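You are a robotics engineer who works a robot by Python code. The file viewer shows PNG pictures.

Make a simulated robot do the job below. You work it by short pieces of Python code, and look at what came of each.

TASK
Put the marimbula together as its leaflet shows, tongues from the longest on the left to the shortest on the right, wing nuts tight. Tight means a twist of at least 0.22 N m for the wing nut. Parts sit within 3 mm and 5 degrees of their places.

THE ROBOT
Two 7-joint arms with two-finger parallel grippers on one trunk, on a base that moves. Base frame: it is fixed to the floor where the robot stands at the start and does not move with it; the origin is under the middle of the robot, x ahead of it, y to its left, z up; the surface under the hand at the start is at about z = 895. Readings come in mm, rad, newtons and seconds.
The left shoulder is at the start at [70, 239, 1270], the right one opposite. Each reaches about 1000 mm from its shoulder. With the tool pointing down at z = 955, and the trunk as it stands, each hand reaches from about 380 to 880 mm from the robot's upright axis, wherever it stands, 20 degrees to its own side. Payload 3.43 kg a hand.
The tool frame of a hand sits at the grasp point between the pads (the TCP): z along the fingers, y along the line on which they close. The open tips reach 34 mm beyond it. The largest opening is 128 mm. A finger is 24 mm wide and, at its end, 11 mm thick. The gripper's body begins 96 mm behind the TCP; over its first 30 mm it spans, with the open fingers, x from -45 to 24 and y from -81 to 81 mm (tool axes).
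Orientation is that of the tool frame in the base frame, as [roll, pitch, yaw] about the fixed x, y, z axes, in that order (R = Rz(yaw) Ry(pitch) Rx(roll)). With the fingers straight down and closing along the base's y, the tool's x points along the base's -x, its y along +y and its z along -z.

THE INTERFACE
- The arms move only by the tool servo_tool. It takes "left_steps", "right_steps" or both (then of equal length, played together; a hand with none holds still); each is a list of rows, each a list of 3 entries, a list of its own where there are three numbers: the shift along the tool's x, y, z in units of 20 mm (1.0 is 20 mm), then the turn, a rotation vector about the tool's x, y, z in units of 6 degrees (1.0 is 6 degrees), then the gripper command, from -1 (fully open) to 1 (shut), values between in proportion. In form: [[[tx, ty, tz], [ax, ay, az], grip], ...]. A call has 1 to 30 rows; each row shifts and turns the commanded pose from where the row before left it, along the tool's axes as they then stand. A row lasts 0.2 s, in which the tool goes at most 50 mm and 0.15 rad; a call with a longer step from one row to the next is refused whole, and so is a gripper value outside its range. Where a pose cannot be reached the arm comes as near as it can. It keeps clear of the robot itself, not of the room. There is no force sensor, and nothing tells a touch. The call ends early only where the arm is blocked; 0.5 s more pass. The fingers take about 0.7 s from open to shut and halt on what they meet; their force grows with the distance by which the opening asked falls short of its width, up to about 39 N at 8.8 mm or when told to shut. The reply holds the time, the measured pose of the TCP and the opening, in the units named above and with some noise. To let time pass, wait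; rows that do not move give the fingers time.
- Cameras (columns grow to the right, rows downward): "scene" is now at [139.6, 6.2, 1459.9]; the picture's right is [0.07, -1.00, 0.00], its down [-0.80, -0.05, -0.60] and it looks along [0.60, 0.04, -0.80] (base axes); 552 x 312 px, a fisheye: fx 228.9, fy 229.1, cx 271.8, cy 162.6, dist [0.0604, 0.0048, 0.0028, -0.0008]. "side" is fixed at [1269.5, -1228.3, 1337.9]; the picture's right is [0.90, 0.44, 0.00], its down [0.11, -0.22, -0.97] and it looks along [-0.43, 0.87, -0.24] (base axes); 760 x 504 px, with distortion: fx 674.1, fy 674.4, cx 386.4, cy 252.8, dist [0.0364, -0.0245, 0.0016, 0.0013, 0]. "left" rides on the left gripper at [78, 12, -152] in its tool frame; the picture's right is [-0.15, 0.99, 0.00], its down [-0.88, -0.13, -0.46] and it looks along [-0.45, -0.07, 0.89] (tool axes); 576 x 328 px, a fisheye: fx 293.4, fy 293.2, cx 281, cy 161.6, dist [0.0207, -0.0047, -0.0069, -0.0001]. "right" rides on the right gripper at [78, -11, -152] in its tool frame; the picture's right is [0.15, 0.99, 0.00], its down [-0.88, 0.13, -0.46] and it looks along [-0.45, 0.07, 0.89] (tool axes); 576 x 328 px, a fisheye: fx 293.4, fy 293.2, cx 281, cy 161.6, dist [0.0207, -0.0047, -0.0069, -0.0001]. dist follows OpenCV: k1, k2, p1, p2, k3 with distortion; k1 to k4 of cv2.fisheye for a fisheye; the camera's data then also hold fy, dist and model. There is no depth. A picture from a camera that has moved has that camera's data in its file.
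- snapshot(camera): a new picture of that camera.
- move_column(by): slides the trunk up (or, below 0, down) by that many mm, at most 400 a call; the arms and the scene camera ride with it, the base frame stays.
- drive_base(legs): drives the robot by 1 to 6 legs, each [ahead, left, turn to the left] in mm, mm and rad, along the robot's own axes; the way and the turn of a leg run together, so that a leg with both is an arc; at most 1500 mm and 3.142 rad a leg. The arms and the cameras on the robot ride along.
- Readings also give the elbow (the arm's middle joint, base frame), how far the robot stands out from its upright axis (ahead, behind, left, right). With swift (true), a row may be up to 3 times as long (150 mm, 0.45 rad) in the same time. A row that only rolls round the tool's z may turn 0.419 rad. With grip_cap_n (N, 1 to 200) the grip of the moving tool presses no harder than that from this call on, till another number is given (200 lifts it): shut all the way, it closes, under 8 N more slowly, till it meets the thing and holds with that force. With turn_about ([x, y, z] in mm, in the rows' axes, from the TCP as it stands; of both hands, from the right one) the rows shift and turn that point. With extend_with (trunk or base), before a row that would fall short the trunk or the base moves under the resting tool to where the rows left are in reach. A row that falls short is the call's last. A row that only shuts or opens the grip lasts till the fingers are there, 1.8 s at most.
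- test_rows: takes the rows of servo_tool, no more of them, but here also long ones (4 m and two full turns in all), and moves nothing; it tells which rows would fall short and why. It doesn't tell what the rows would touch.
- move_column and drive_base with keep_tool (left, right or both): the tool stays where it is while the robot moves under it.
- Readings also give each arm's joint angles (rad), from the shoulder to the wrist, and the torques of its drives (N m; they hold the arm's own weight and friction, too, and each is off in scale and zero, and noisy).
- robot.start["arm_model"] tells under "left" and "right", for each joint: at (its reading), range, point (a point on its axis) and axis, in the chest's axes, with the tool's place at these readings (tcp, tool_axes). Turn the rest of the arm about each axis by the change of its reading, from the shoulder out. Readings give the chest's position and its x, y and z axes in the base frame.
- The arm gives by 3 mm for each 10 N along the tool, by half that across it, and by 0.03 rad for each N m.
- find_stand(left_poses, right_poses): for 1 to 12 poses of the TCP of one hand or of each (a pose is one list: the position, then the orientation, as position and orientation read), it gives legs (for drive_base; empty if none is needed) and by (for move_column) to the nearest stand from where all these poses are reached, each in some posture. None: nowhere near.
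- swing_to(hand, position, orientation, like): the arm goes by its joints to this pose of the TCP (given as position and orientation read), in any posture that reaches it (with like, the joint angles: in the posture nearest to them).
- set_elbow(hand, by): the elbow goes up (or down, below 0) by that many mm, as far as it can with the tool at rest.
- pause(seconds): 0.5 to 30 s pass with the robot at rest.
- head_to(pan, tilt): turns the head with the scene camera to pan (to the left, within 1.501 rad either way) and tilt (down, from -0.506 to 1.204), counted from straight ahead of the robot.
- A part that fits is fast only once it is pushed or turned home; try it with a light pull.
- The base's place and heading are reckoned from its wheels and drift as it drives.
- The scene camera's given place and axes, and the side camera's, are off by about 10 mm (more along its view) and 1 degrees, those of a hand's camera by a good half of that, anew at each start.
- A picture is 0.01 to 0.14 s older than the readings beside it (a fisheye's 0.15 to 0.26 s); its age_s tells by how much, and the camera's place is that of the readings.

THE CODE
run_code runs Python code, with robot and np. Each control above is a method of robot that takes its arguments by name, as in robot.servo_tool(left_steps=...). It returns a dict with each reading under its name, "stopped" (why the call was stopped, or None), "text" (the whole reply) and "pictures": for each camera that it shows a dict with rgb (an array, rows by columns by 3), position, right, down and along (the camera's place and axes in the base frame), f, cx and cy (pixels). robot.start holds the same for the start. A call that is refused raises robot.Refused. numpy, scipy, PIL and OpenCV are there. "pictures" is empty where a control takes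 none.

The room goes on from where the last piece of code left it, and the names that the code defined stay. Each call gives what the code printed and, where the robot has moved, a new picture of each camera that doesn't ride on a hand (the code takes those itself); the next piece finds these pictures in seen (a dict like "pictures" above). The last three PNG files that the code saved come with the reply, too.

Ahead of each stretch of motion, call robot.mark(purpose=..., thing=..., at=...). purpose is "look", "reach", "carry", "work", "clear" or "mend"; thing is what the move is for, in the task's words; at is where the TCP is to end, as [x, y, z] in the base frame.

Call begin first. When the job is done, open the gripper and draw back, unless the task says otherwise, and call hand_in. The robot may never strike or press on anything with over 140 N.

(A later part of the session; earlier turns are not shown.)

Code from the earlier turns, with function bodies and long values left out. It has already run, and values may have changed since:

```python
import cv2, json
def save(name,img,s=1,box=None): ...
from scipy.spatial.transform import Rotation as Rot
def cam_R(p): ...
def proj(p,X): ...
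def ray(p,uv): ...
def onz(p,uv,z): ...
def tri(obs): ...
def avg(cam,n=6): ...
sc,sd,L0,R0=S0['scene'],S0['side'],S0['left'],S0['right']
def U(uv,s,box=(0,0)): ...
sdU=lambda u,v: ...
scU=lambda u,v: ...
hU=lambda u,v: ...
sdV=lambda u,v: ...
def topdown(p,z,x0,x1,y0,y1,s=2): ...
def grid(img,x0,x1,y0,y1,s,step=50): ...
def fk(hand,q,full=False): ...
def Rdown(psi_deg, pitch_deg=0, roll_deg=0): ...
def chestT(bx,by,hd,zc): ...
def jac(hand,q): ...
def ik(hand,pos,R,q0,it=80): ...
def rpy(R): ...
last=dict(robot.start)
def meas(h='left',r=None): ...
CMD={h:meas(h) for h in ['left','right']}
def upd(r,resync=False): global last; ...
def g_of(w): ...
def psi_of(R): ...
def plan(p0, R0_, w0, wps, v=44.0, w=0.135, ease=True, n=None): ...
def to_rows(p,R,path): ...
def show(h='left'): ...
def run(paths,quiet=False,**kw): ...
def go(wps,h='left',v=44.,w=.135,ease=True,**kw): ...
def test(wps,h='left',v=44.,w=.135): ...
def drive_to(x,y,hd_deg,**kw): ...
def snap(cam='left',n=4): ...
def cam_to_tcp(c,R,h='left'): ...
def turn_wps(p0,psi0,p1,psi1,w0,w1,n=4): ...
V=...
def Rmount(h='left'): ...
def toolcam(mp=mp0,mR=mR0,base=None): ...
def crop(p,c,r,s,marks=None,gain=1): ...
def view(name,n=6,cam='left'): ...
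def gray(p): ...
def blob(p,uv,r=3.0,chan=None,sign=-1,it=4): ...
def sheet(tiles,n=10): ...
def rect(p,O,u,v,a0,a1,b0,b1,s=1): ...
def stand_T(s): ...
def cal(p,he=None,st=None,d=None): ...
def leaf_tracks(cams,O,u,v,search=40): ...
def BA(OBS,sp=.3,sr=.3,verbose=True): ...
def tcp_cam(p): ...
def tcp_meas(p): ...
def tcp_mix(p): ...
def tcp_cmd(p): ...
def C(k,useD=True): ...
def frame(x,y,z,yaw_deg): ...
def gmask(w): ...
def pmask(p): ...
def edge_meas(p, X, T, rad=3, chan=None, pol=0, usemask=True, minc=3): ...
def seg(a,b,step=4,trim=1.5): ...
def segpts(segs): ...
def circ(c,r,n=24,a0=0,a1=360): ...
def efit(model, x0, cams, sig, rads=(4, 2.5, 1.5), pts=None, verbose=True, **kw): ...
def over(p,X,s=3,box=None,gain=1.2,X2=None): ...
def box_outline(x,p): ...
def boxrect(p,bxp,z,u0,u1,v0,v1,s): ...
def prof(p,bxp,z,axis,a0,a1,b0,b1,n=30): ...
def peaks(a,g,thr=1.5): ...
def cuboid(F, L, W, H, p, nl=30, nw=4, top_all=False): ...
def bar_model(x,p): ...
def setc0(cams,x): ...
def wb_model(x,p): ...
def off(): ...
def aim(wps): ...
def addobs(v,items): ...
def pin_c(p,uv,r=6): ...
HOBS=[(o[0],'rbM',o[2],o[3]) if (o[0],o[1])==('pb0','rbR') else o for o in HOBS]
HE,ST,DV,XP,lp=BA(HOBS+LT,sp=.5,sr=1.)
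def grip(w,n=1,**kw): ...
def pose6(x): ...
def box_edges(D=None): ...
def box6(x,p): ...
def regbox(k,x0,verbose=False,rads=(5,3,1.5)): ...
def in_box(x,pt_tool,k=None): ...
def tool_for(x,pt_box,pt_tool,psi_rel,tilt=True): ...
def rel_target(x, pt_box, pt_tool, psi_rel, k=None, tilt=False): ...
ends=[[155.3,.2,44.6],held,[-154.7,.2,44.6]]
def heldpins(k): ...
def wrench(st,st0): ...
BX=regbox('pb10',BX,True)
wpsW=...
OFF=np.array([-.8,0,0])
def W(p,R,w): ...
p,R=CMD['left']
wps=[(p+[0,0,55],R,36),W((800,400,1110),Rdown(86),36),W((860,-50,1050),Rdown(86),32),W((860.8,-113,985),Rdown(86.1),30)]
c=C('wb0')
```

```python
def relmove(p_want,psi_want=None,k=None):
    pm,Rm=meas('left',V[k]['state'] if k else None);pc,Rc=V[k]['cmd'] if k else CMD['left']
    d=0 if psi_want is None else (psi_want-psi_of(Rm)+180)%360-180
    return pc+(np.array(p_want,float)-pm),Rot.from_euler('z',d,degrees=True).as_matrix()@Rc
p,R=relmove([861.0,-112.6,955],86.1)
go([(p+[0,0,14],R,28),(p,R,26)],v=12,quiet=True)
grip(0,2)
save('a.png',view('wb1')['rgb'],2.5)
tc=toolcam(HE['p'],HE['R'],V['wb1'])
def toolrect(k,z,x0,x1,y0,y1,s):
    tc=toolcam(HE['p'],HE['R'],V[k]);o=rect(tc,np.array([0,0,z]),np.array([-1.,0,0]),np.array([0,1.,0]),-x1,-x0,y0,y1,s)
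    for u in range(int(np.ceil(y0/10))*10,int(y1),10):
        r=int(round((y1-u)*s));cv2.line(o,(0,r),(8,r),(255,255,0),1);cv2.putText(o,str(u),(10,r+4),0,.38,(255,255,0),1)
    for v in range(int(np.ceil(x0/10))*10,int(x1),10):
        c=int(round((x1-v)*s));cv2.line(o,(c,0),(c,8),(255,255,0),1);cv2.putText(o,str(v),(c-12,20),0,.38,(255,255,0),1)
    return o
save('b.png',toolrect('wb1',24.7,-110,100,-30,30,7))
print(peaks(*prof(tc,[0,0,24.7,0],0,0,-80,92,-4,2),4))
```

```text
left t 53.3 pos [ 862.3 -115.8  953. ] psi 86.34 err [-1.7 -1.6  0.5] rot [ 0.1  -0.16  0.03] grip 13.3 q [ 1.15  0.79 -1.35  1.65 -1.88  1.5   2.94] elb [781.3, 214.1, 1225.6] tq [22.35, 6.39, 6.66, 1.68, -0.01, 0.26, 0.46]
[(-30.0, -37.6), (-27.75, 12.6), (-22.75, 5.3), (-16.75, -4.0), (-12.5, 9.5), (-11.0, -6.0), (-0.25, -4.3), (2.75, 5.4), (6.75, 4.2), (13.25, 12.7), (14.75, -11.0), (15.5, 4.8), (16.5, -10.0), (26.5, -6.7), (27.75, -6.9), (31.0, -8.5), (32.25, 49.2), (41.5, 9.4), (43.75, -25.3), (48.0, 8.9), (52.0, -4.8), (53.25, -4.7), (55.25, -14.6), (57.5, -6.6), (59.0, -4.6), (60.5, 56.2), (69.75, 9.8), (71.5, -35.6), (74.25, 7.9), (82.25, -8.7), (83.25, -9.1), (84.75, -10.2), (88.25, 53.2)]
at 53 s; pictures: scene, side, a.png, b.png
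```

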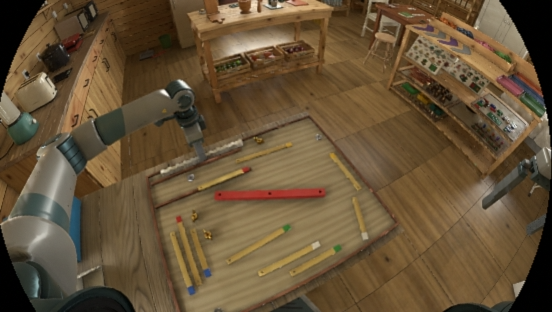

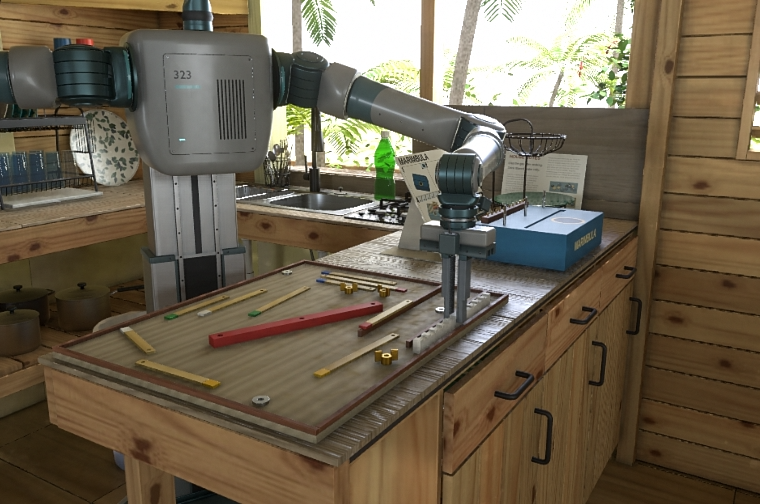

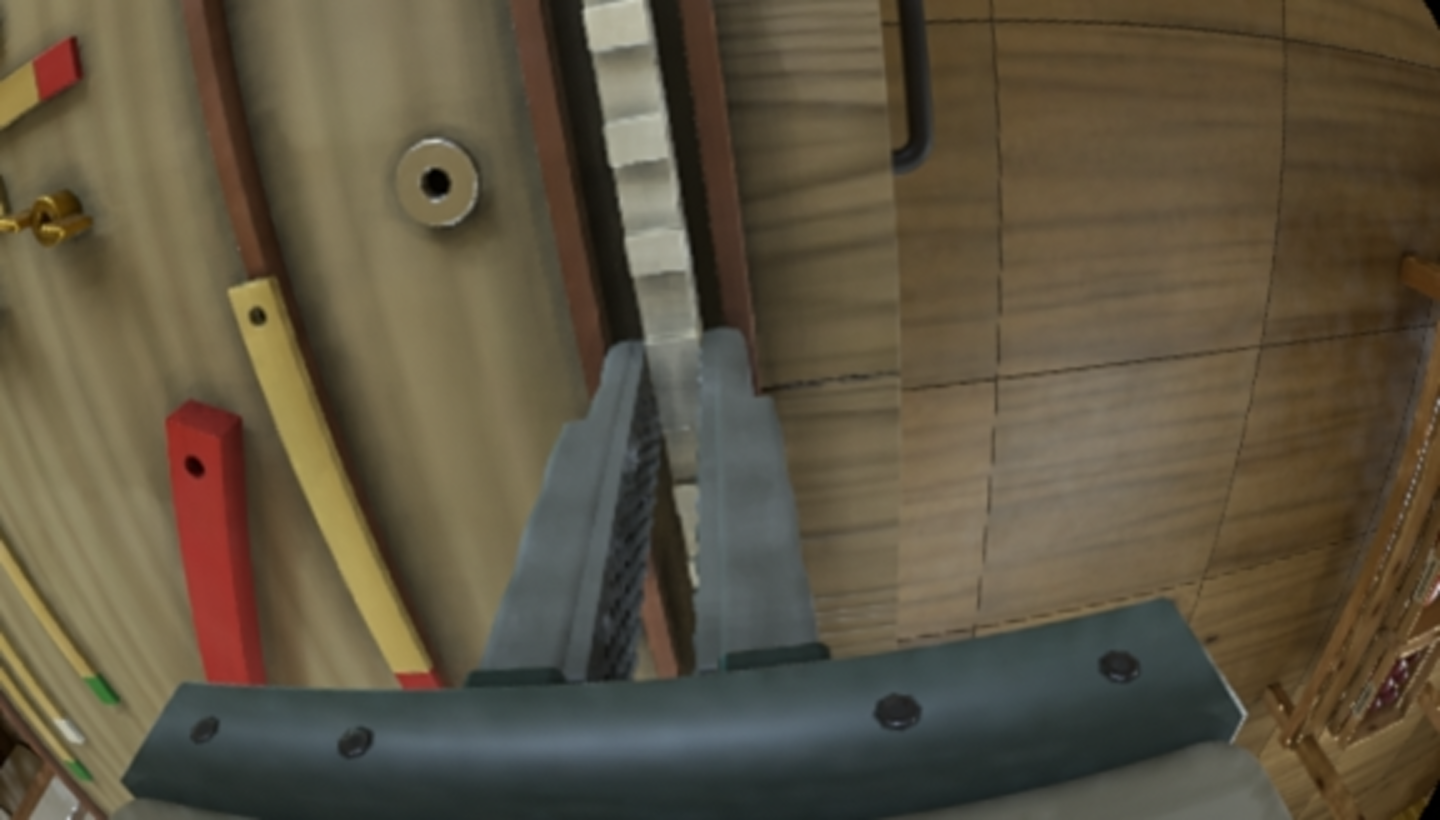

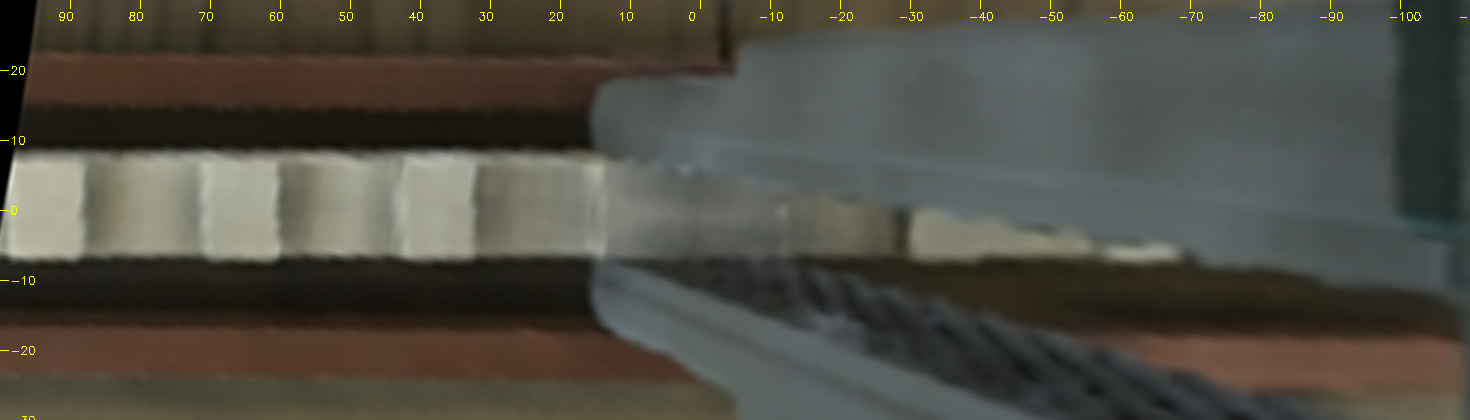

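```python
BXC=np.array([796.2,595.4,989.3,-4.25,0,0])   # box pose in commanded coordinates
held=[1.5,0.2,49.3];ends=[[156.5,.2,49.3],held,[-153.5,.2,49.3]]
pt,Rt=tool_for(BXC,[60.45,0,6],held,90)
p,R=CMD['left']
wps=[(p+[0,0,35],R,0),((864,120,1085),Rdown(86),0),(pt+[0,-70,42],Rt,0),(pt+[0,0,10],Rt,0),(pt,Rt,0)]
t=test(wps)
if 'every row' in t['text']:
    robot.mark(purpose='carry',thing='notched bridge',at=[float(a) for a in pt-[0,0,12]])
    go(wps);view('wb2');BX=regbox('wb2',BXC,True);print(in_box(BX,ends))
    save('a.png',over(C('wb2'),box6(BX,None)[0],3,(0,0,480,280)))
    tc=toolcam(HE['p'],HE['R'],V['wb2']);print(peaks(*prof(tc,[0,0,24.7,0],0,0,-40,92,-4,2),15))
    save('b.png',toolrect('wb2',24.7,-110,100,-30,30,7))
```

```text
20 every row is in reach
left t 58.6 pos [ 856.2  588.5 1043.5] psi 85.94 err [ 0.03 -0.94 -1.1 ] rot [ 0.05 -0.1   0.19] grip 13.3 q [ 1.16  1.88 -1.59  1.29 -1.33  1.21  1.46] elb [534.7, 541.6, 1389.2] tq [-0.45, 15.16, 6.42, -2.37, -0.02, -0.19, 0.27]
fit [796.23 595.24 989.41  -4.45   1.26  -1.88] 
 sd [0.05 0.12 0.07 0.05 1.15 0.9 ] med [(172, 0.12)]
[[  59.53  154.48    4.64]
 [  60.59   -0.51    4.68]
 [  61.65 -155.51    4.72]]
[(-30.0, -24.9), (13.25, 25.5), (28.25, -33.3), (32.25, 61.4), (42.5, -31.7), (56.25, -22.0), (60.5, 87.2), (70.75, -26.0), (71.75, -21.8), (84.0, -29.2), (88.5, 70.4)]
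at 59 s; pictures: scene, side, a.png, b.png
```

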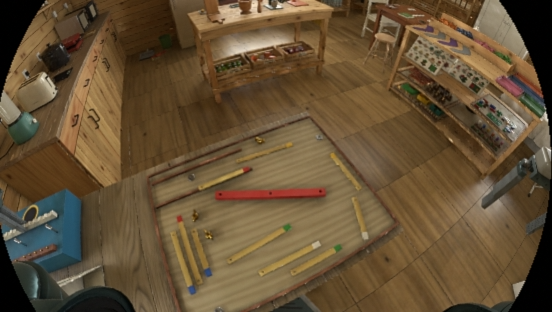

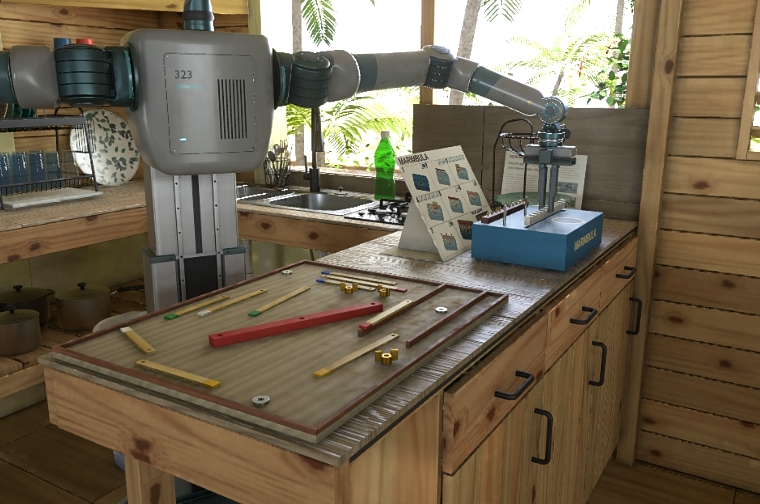

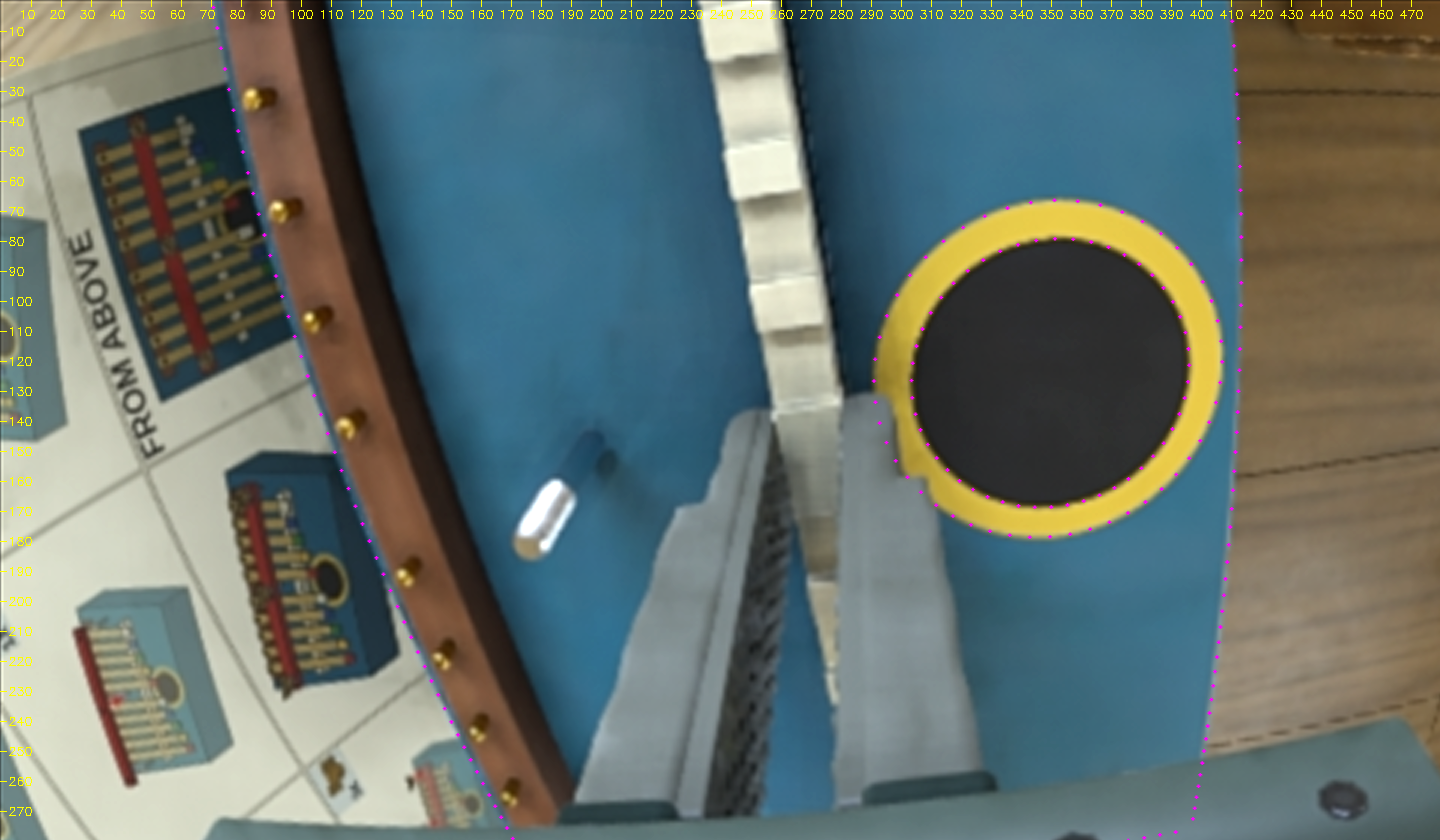

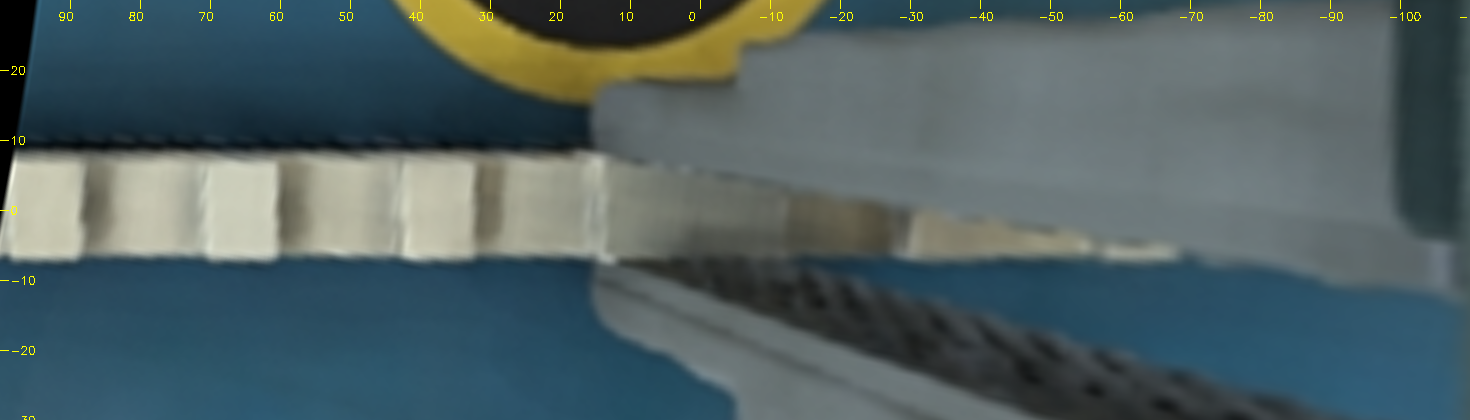

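```python
p1,R1=rel_target(BX,[60.45,0.1,2.5],held,90);p2,R2=rel_target(BX,[60.45,0.1,-10],held,90)
run({'left':[(p1,R1,0),(p1+(p2-p1)*.2,R1,0),(p1+(p2-p1)*.5,R1,0),(p1+(p2-p1)*.8,R1,0),(p2,R2,0)]})
view('wb3');BX=regbox('wb3',BX,True);print(in_box(BX,ends));print(wrench(last,V['wb2']['state']))
tc=toolcam(HE['p'],HE['R'],V['wb3']);print(peaks(*prof(tc,[0,0,24.7,0],0,0,-40,92,-4,2),15))
save('b.png',avg('side',3)['rgb'],8,(460,180,610,250))
```

```text
left t 59.9 pos [ 856.5  590.1 1031.8] psi 85.49 err [0.4  0.02 1.88] rot [-0.01 -0.09  0.13] grip 13.3 q [ 1.16  1.86 -1.62  1.27 -1.31  1.18  1.44] elb [542.4, 539.2, 1390.0] tq [0.31, 12.18, 5.26, -2.2, 0.24, 0.1, 0.29]
fit [795.43 596.06 988.67  -4.46  -1.15  -3.58] 
 sd [0.05 0.12 0.06 0.05 1.09 0.88] med [(166, 0.12)]
[[  61.74  155.32   -6.22]
 [  61.6     0.32   -6.39]
 [  61.46 -154.68   -6.57]]
[ 1.8   0.11 -3.63 -0.31  0.66  0.02]
[(-30.0, -32.4), (13.25, 20.2), (28.25, -28.7), (32.25, 58.9), (42.5, -25.6), (44.25, -15.1), (56.25, -25.4), (60.5, 80.1), (70.75, -25.7), (71.75, -18.7), (84.5, -26.7), (88.5, 68.8)]
at 60 s; pictures: scene, side, b.png
```

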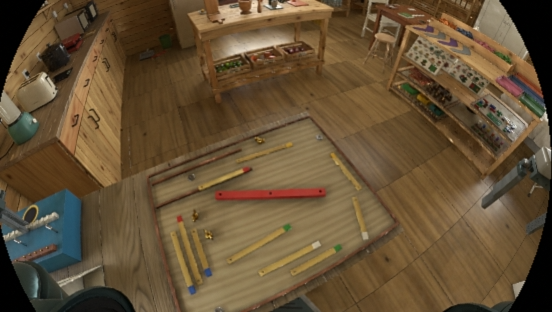

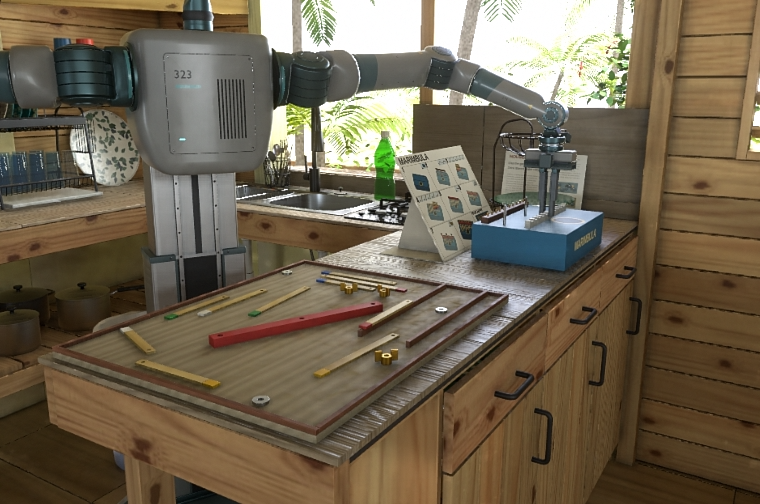

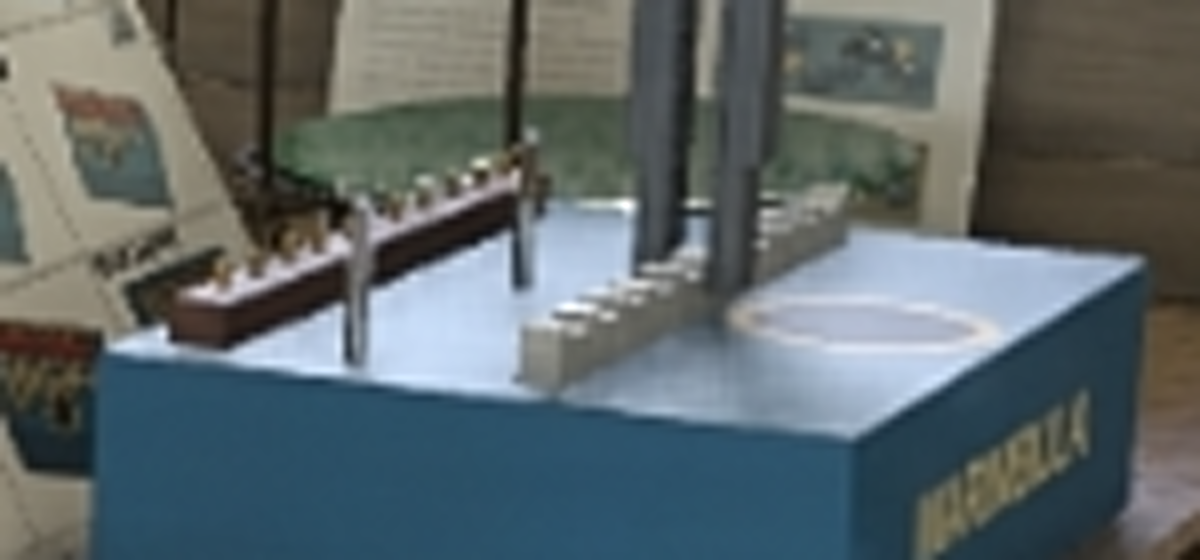

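```python
robot.mark(purpose='work',thing='notched bridge',at=[856,590,1031])
p,R=CMD['left']
run({'left':[(p-[0,0,3],R,0),(p-[0,0,5],R,0),(p-[0,0,5],R,0),(p-[0,0,1],R,0)]},quiet=True)
robot.mark(purpose='clear',thing='notched bridge',at=[856,590,1090])
grip(30,1,quiet=True)
p,R=CMD['left'];go([(p+[0,0,58],R,30)],v=25)
view('wb4');BX=regbox('wb4',BX,True)
def keep_move(fn,**kw):
    # base or trunk move with the left tool kept; the commanded pose is then taken from the readings
    r=upd(fn(**kw),True);return r
robot.mark(purpose='reach',thing='long white tongue',at=[420,-143,940])
drive_to(178,135,np.degrees(last['robot x, y, heading'][2]),keep_tool='left')
upd(robot.move_column(by=50,keep_tool='left'),True);show()
STAND=2;view('a0');x=regbox('a0',BX,True,rads=(8,5,3,1.5))
save('a.png',over(C('a0'),box6(x,None)[0],3,(40,0,520,280)))
```

```text
left t 62.9 pos [ 855.8  589.4 1085.8] psi 85.37 err [-0.3  -0.68 -1.12] rot [-0.02 -0.26  0.01] grip 30.2 q [ 1.15  1.91 -1.47  1.3  -1.36  1.32  1.46] elb [528.4, 545.1, 1399.5] tq [-0.46, 15.69, 7.15, -2.68, 0.08, 0.03, 0.27]
fit [794.93 595.15 989.06  -4.61   1.1   -2.39] 
 sd [0.06 0.12 0.09 0.05 1.3  1.23] med [(173, 0.09)]
time_s: 66.6
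left_position: [852.2, 592.0, 1087.5]
left_orientation: [3.137, -0.002, 1.492]
left_grip_width: 30.2
left_joint angles: [1.124, 1.866, -1.361, 1.669, -1.468, 1.335, 1.892]
left_joint torques: [2.34, 14.91, 7.97, -1.52, 0.02, -0.15, 0.38]
left_elbow: [533.2, 690.9, 1399.1]
right_position: [139.8, -428.7, 1211.7]
right_orientation: [-3.14, -0.002, 2.013]
right_grip_width: 128.1
right_joint angles: [1.723, 1.765, -1.342, 2.405, -1.304, 1.845, -1.934]
right_joint torques: [5.59, -3.09, 7.33, -5.33, 0.05, -0.52, -0.26]
right_elbow: [-179.7, -422.5, 1351.9]
trunk travel left (down, up): [-831.0, 109.0]
robot x, y, heading: [175.3, 139.2, -0.598]
stands out: [374.0, 299.0, 850.0, 740.0]
chest position: [175.3, 138.8, 1350.6]
chest axes: [[0.8286, -0.5599, -0.0007], [0.5599, 0.8286, -0.0005], [0.0009, 0.0, 1.0]]
head pan, tilt: [0.066, 0.92]
left t 68.1 pos [ 853.1  593.1 1085.7] psi 85.49 err [0. 0. 0.] rot [0. 0. 0.] grip 30.2 q [ 1.11  1.83 -1.48  1.65 -1.48  1.21  1.9 ] elb [545.1, 687.6, 1438.8] tq [4.46, 14.45, 6.7, -0.88, 0.02, -0.04, 0.34]
fit [798.2  595.1  988.4   -4.42   7.33  -3.1 ] 
 sd [0.06 0.11 0.1  0.05 1.51 1.27] med [(172, 0.1)]
at 68 s; pictures: scene, side, a.png
```

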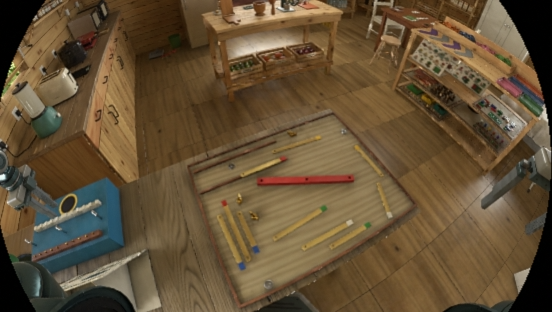

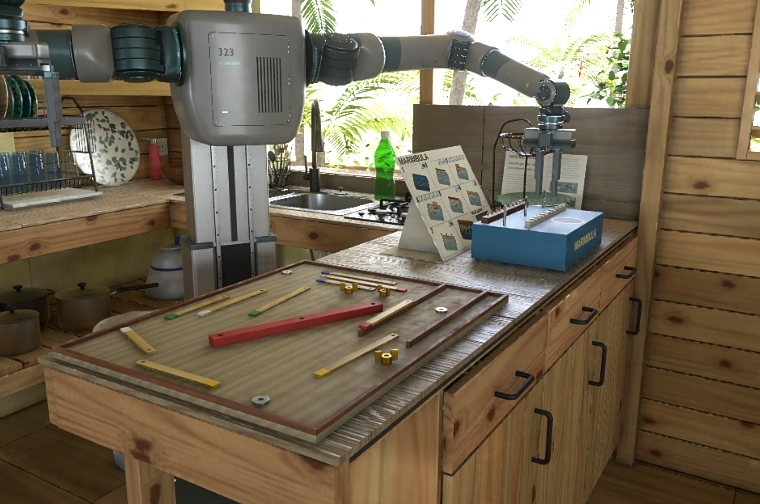

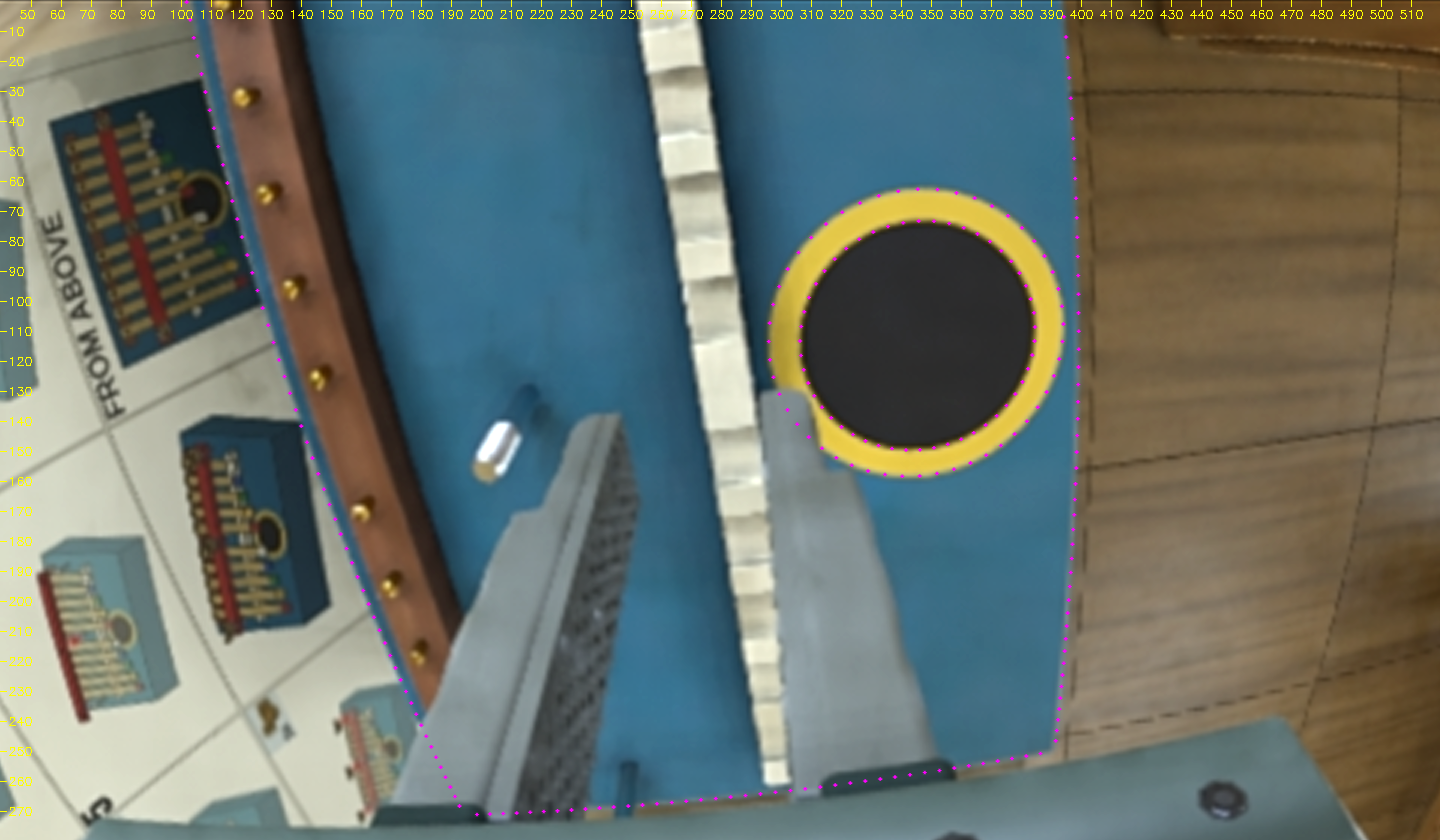

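```python
ST[2]=np.zeros(3)
c=C('wb1');h=blob(c,hU(257,316),5);Hs=onz(c,h,922.4);print(Hs)
a=boxrect(c,[*Hs,-93.6],0,-20,40,-20,20,12)
c2=C('pb1');Hy=np.array([787.9,-221.7,910.2]);b=boxrect(c2,[*Hy,-96.8],0,160,220,-20,20,12)
c3=C('pb1');d=boxrect(c3,[487.3,-508.6,910.2,-3.6],0,110,170,-20,20,12)
save('a.png',np.hstack([a,b,d]))
print('across',peaks(*prof(c,[*Hs,-93.6],0,1,-14,14,10,40),4))
print('hole x',peaks(*prof(c,[*Hs,-93.6],0,0,-14,8,-1,1),4),'hole y',peaks(*prof(c,[*Hs,-93.6],0,1,-6,6,-1,1),4))
print('yL across',peaks(*prof(c2,[*Hy,-96.8],0,1,-14,14,150,175),3),'cap',peaks(*prof(c2,[*Hy,-96.8],0,1,-14,14,188,200),3))
save('b.png',sd['rgb'],12,(110,300,230,395))
c=C('wb2');save('c.png',crop(c,(115,140),(30,60),10,None,1.5))
```

```text
[744.56 -68.35 922.4 ]
across [(-8.5, 32.8), (7.75, -17.8), (10.75, -30.8)]
hole x [(-10.75, 57.4), (-9.0, -13.4), (-3.0, -55.2), (-0.5, -10.9), (2.75, 61.3), (4.5, -6.7)] hole y [(-3.25, -50.0), (-0.75, 9.2), (0.75, -23.4), (2.75, 58.2), (5.0, -4.4)]
yL across [(-12.75, 28.9), (3.0, -30.1), (5.5, 12.5)] cap [(-13.5, 41.3), (0.75, 5.9), (2.0, -44.6), (4.5, 13.8)]
at 68 s; pictures: a.png, b.png, c.png
```

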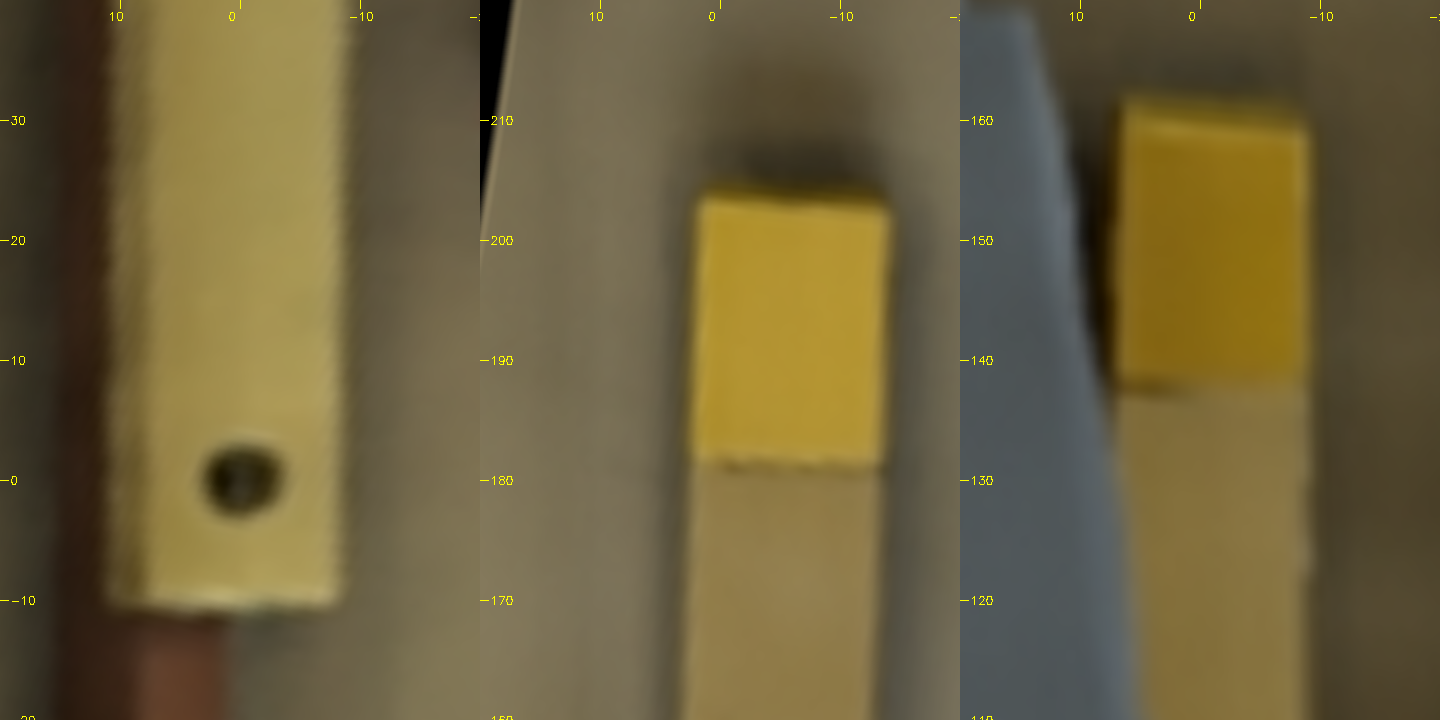

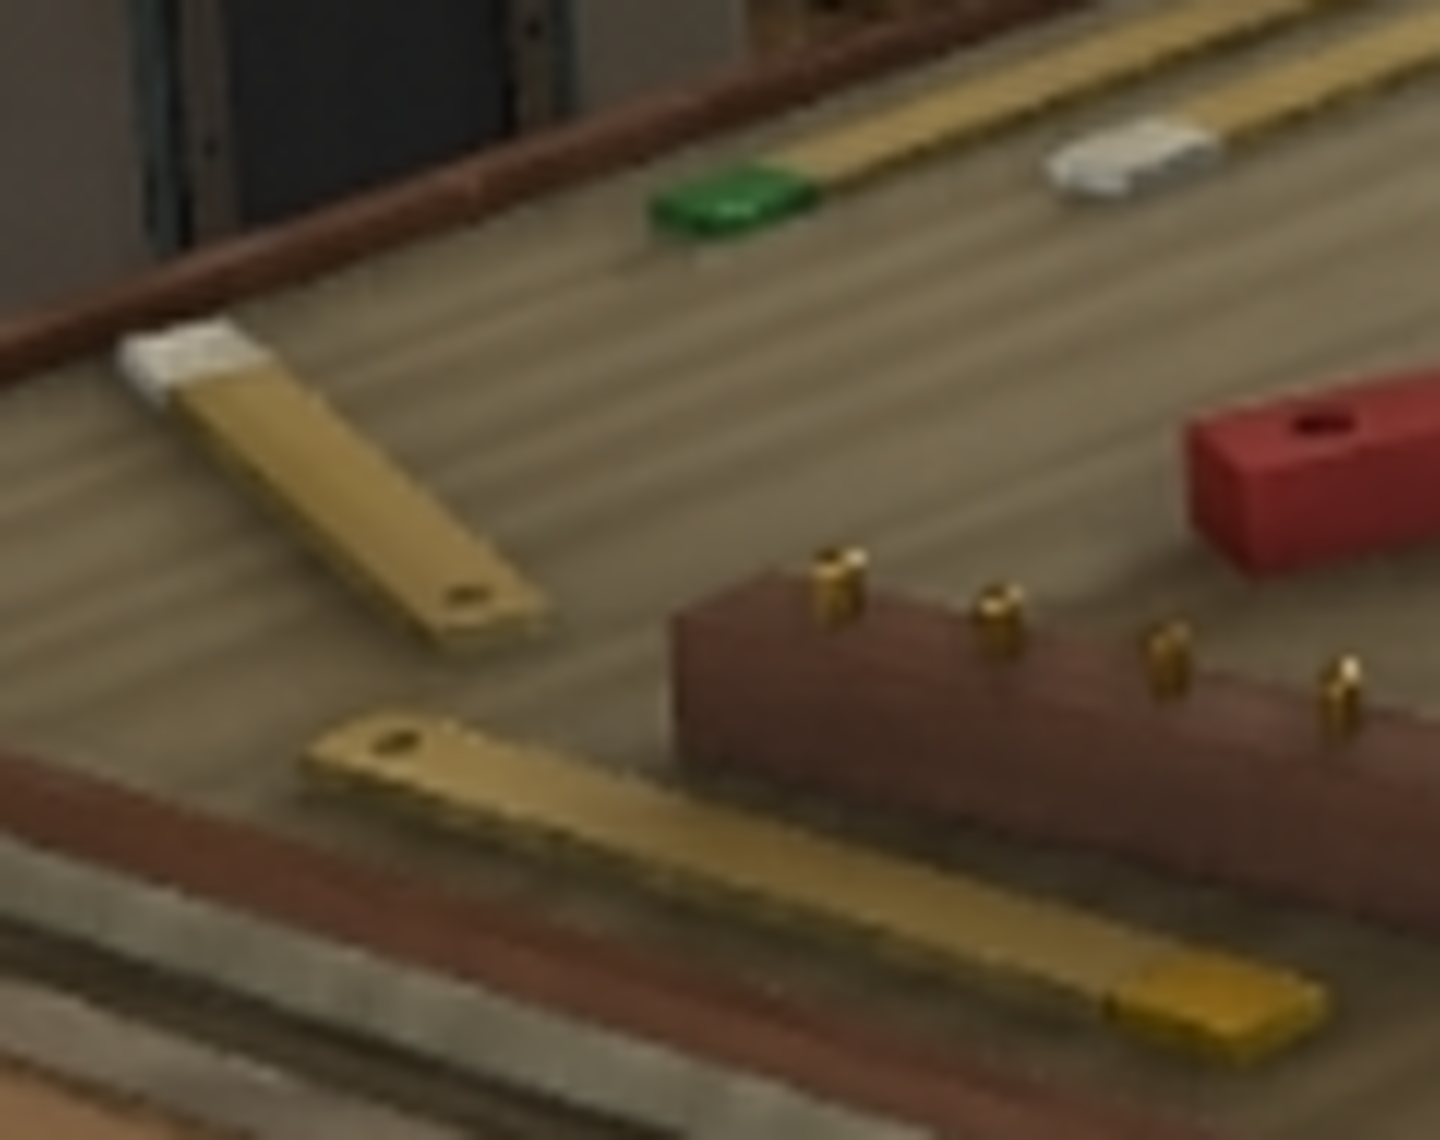

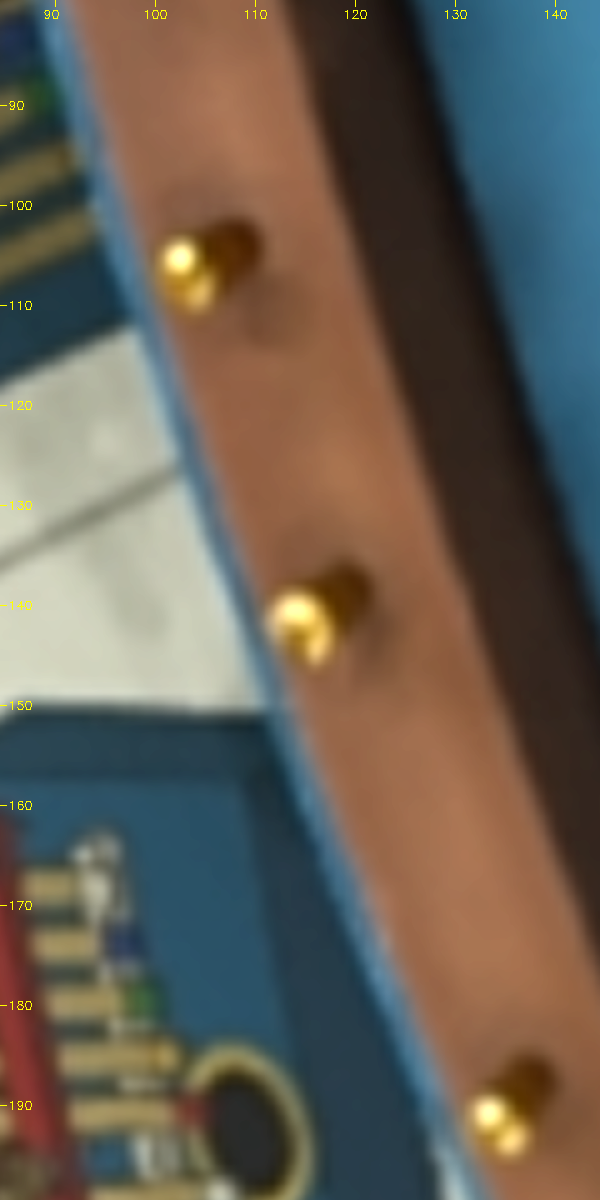

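```python
def tongue_model(x,p):
    F=frame(*x[:4]);R=Rot.from_euler('z',x[3],degrees=True).as_matrix();L=x[4];c=p['c0'];w=x[5] if len(x)>5 else 16
    S=[((-10,sg*w/2,-4*(sg*c[1]>8)),(L-33,sg*w/2,-4*(sg*c[1]>8)),36) for sg in(-1,1)]
    S+=[((-10,-7,-4*(c[0]<-10)),(-10,7,-4*(c[0]<-10)),4),((L-32,-7,0),(L-32,7,0),4)]
    X,T=segpts(S);return F(X),T@R.T
guess={'redL':(479.6,52.9,-4.2,226),'yellowL':(787.9,-221.7,-98.3,214),'greenL':(492.5,-52.3,-88.7,206),'blueL':(640.2,72.4,176.5,196),'whiteL':(420.5,-113,-94,186),
'redS':(745.4,-67.7,-93.6,178),'yellowS':(487.3,-508.6,-3.8,169),'greenS':(378,-186,-94,160),'blueS':(619.2,11.3,176,151),'whiteS':(458.1,-467.4,156,141)}
TG={}
def visible(c,X,m=10):
    uv=proj(c,X);ui=np.clip(np.round(uv).astype(int),0,[575,327])
    return (uv[:,0]>m)&(uv[:,0]<576-m)&(uv[:,1]>3)&(uv[:,1]<325)&(pmask(c)[ui[:,1],ui[:,0]]==0)
for k in V: pmask(V[k])
for k,g in guess.items():
    z=922.2 if k=='redS' else 910.0;x0=[g[0],g[1],z,g[2],g[3]]
    cams=setc0([C(v) for v in ['s0','s1','t1','t2','wb0','pb0']],x0);cams=[c for c in cams if visible(c,tongue_model(x0,c)[0]).sum()>15]
    hole={}
    for c in cams:
        if visible(c,[x0[:3]])[0] and np.linalg.norm(c['position']-x0[:3])<620: hole[id(c)]=blob(c,proj(c,x0[:3])[0],2.6)
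    pts=lambda x,c:(proj(c,x[:3])[0]-hole[id(c)])/.3 if id(c) in hole else np.zeros(0)
    print(k,len(cams),len(hole));TG[k]=efit(tongue_model,x0,cams,[3,3,.3,2,4],rads=(3,2,1.5),pts=pts)
X=np.vstack([tongue_model(TG[k],setc0([C('t1')],TG[k])[0])[0] for k in TG])
save('a.png',np.vstack([over(C('t1'),X,3,(170,40,570,290)),over(C('s0'),X,4,(0,0,300,200))]))
```

```text
redL 4 2
fit [480.26  52.82 911.09  -4.08 222.29] 
 sd [0.23 0.12 0.11 0.05 0.32] med [(80, 0.11), (80, 0.18), (63, 0.57), (28, 0.27)]
yellowL 5 3
fit [ 788.21 -221.91  910.16  -98.71  213.71] 
 sd [0.07 0.16 0.15 0.04 0.23] med [(79, 0.59), (80, 0.22), (80, 0.3), (80, 0.24), (61, 0.28)]
greenL 4 3
fit [491.81 -51.71 910.69 -88.71 204.77] 
 sd [0.2  0.23 0.15 0.12 0.32] med [(80, 0.35), (80, 0.61), (51, 0.2), (32, 0.9)]
blueL 3 2
fit [639.29  72.71 911.23 177.45 194.18] 
 sd [0.3  0.13 0.14 0.09 0.38] med [(80, 0.24), (80, 0.22), (69, 0.47)]
whiteL 2 0
fit [ 423.   -106.96  916.22  -94.46  189.84] 
 sd [0.29 0.48 0.18 0.19 0.93] med [(68, 0.38), (43, 0.07)]
redS 5 3
fit [745.11 -67.19 923.25 -94.06 177.75] 
 sd [0.1  0.13 0.14 0.06 0.22] med [(80, 0.29), (60, 0.17), (80, 0.28), (80, 0.38), (66, 0.33)]
yellowS 3 1
fit [ 489.41 -508.39  911.3    -4.24  168.4 ] 
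 sd [0.36 0.14 0.19 0.09 0.53] med [(80, 0.36), (70, 0.26), (75, 0.21)]
greenS 2 0
fit [ 374.97 -191.64  903.96  -93.51  159.75] 
 sd [0.34 0.72 0.33 0.43 1.15] med [(38, 0.29), (73, 0.36)]
blueS 4 3
fit [619.33  11.1  910.98 176.03 150.16] 
 sd [0.23 0.07 0.11 0.08 0.35] med [(80, 0.17), (80, 0.08), (71, 0.41), (30, 0.11)]
whiteS 2 0
fit [ 458.02 -467.15  910.03  154.37  139.96] 
 sd [0.76 0.5  0.3  0.37 0.91] med [(76, 0.37), (22, 0.46)]
at 68 s; pictures: a.png
```

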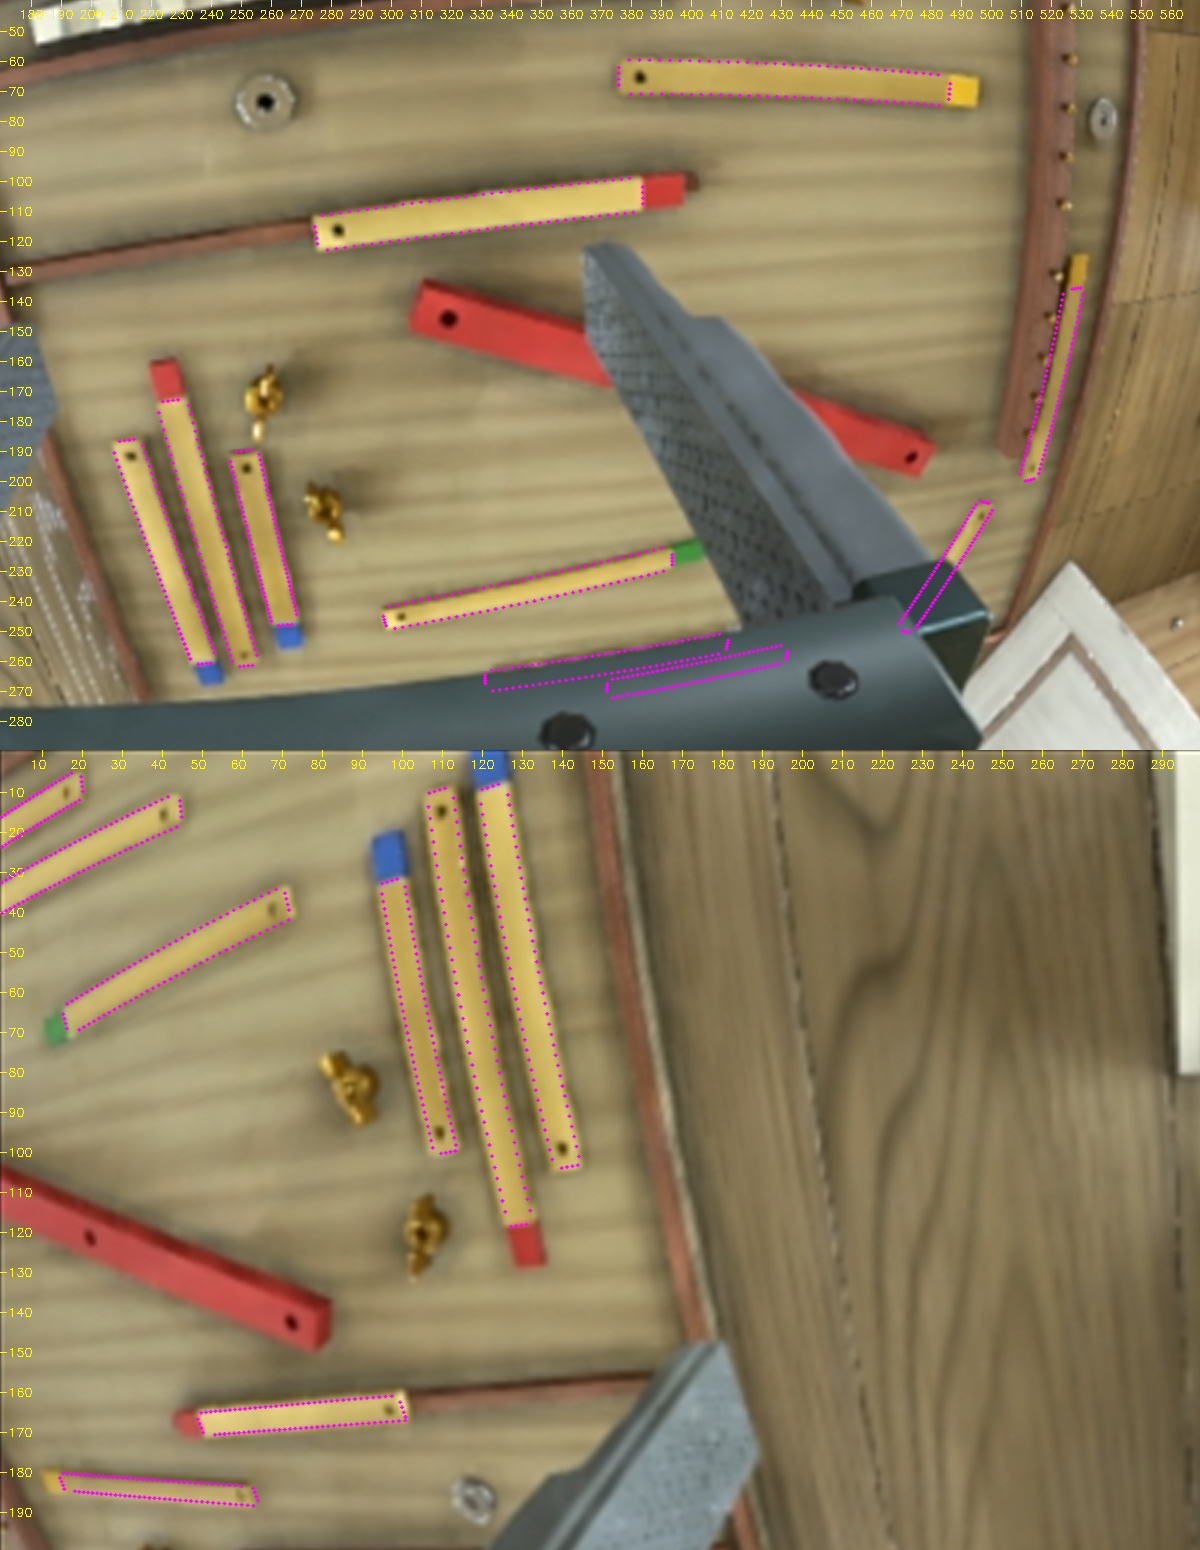

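```python
for k,L in zip(['redL','yellowL','greenL','blueL','whiteL','redS','yellowS','greenS','blueS','whiteS'],222-9*np.arange(10)): TG[k][4]=L
SLOT=dict(zip(['redL','yellowL','greenL','blueL','whiteL','redS','yellowS','greenS','blueS','whiteS'],[-134,-106,-78,-50,-22,22,50,78,106,134]))
for k in ['whiteL','greenS']:
    uv=[o[2] for o in HOBS if o[0]=='s0' and o[1]==k][0];TG[k][:3]=onz(C('s0'),uv,910.2);print(k,TG[k])
KF={}
def kf_reset(): KF['P']=np.diag([1.,1,1,9,9,9]);KF['at']=CMD['left'][0].copy()
def sync():
    pc,Rc=CMD['left'];d=pc-KF['at'];F=np.eye(6);F[:3,3:]=-np.array([[0,-d[2],d[1]],[d[2],0,-d[0]],[-d[1],d[0],0]])/1000
    P=F@KF['P']@F.T+np.diag([.01]*3+[.01]*3);pm,Rm=meas();e=np.r_[pm-pc,Rot.from_matrix(Rm@Rc.T).as_rotvec()*1000]
    K=P@np.linalg.inv(P+np.diag([1.5,1.5,2.5,7,7,7]));x=K@e;KF['P']=(np.eye(6)-K)@P
    CMD['left']=(pc+x[:3],Rot.from_rotvec(x[3:]/1000).as_matrix()@Rc);KF['at']=CMD['left'][0].copy()
kf_reset()
def shoulder():
    return np.array(last['chest position'])+np.array(last['chest axes']).T@np.array([64.6,238.8,0])
def arc(p0,psi0,p1,psi1,w0,w1,zs,rmin=420,fs=(.2,.4,.6,.8)):
    S=shoulder()[:2];a=np.array(p0[:2])-S;b=np.array(p1[:2])-S;t0,t1=np.arctan2(a[1],a[0]),np.arctan2(b[1],b[0]);out=[]
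    for f,z in zip(fs,zs):
        q=a+(b-a)*f;r=np.linalg.norm(q);th=np.arctan2(q[1],q[0]);g=.5*(th+t0+(t1-t0)*f)
        r=max(r,min(rmin,np.linalg.norm(a)+300*f,np.linalg.norm(b)+300*(1-f)))
        out.append(([S[0]+r*np.cos(g),S[1]+r*np.sin(g),z],Rdown(psi0+(psi1-psi0)*f),w0+(w1-w0)*f))
    return out
D=29.;FLOOR=906.
def grip_pt(t): return np.array([t[0]+D*np.cos(np.radians(t[3])),t[1]+D*np.sin(np.radians(t[3])),t[2]+30])
g=grip_pt(TG['whiteL']);p,R=CMD['left']
wps=arc(p,85.5,g,-94.2,30,32,[1105,1095,1060,1020],rmin=440)+[(g+[0,0,30],Rdown(-94.2),32)]
print(shoulder(),[np.round(w[0]) for w in wps])
t=test(wps+[(g,Rdown(-94.2),24)])
if 'every row' in t['text']:
    robot.mark(purpose='reach',thing='long white tongue',at=[float(a) for a in g])
    go(wps);sync();save('a.png',view('wL0')['rgb'],2.5)
```

```text
whiteL [ 421.4  -111.77  910.2   -94.46  186.  ]
greenS [ 378.63 -184.83  910.2   -93.51  159.  ]
[ 365.73  299.7  1401.61] [array([ 792.,  407., 1105.]), array([ 802.,  244., 1095.]), array([ 725.,   46., 1060.]), array([ 570.,  -90., 1020.]), array([ 419., -141.,  970.])]
27 every row is in reach
left t 74.6 pos [ 416.2 -139.8  972.8] psi -94.31 err [-2.94  0.88  2.6 ] rot [ 0.11 -0.1  -0.11] grip 31.1 q [ 1.13  0.05 -1.71  2.   -2.04  1.61  0.92] elb [679.6, 73.7, 1211.2] tq [19.72, -3.17, 6.48, 3.04, -0.06, 0.08, 0.43]
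at 75 s; pictures: scene, side, a.png
```

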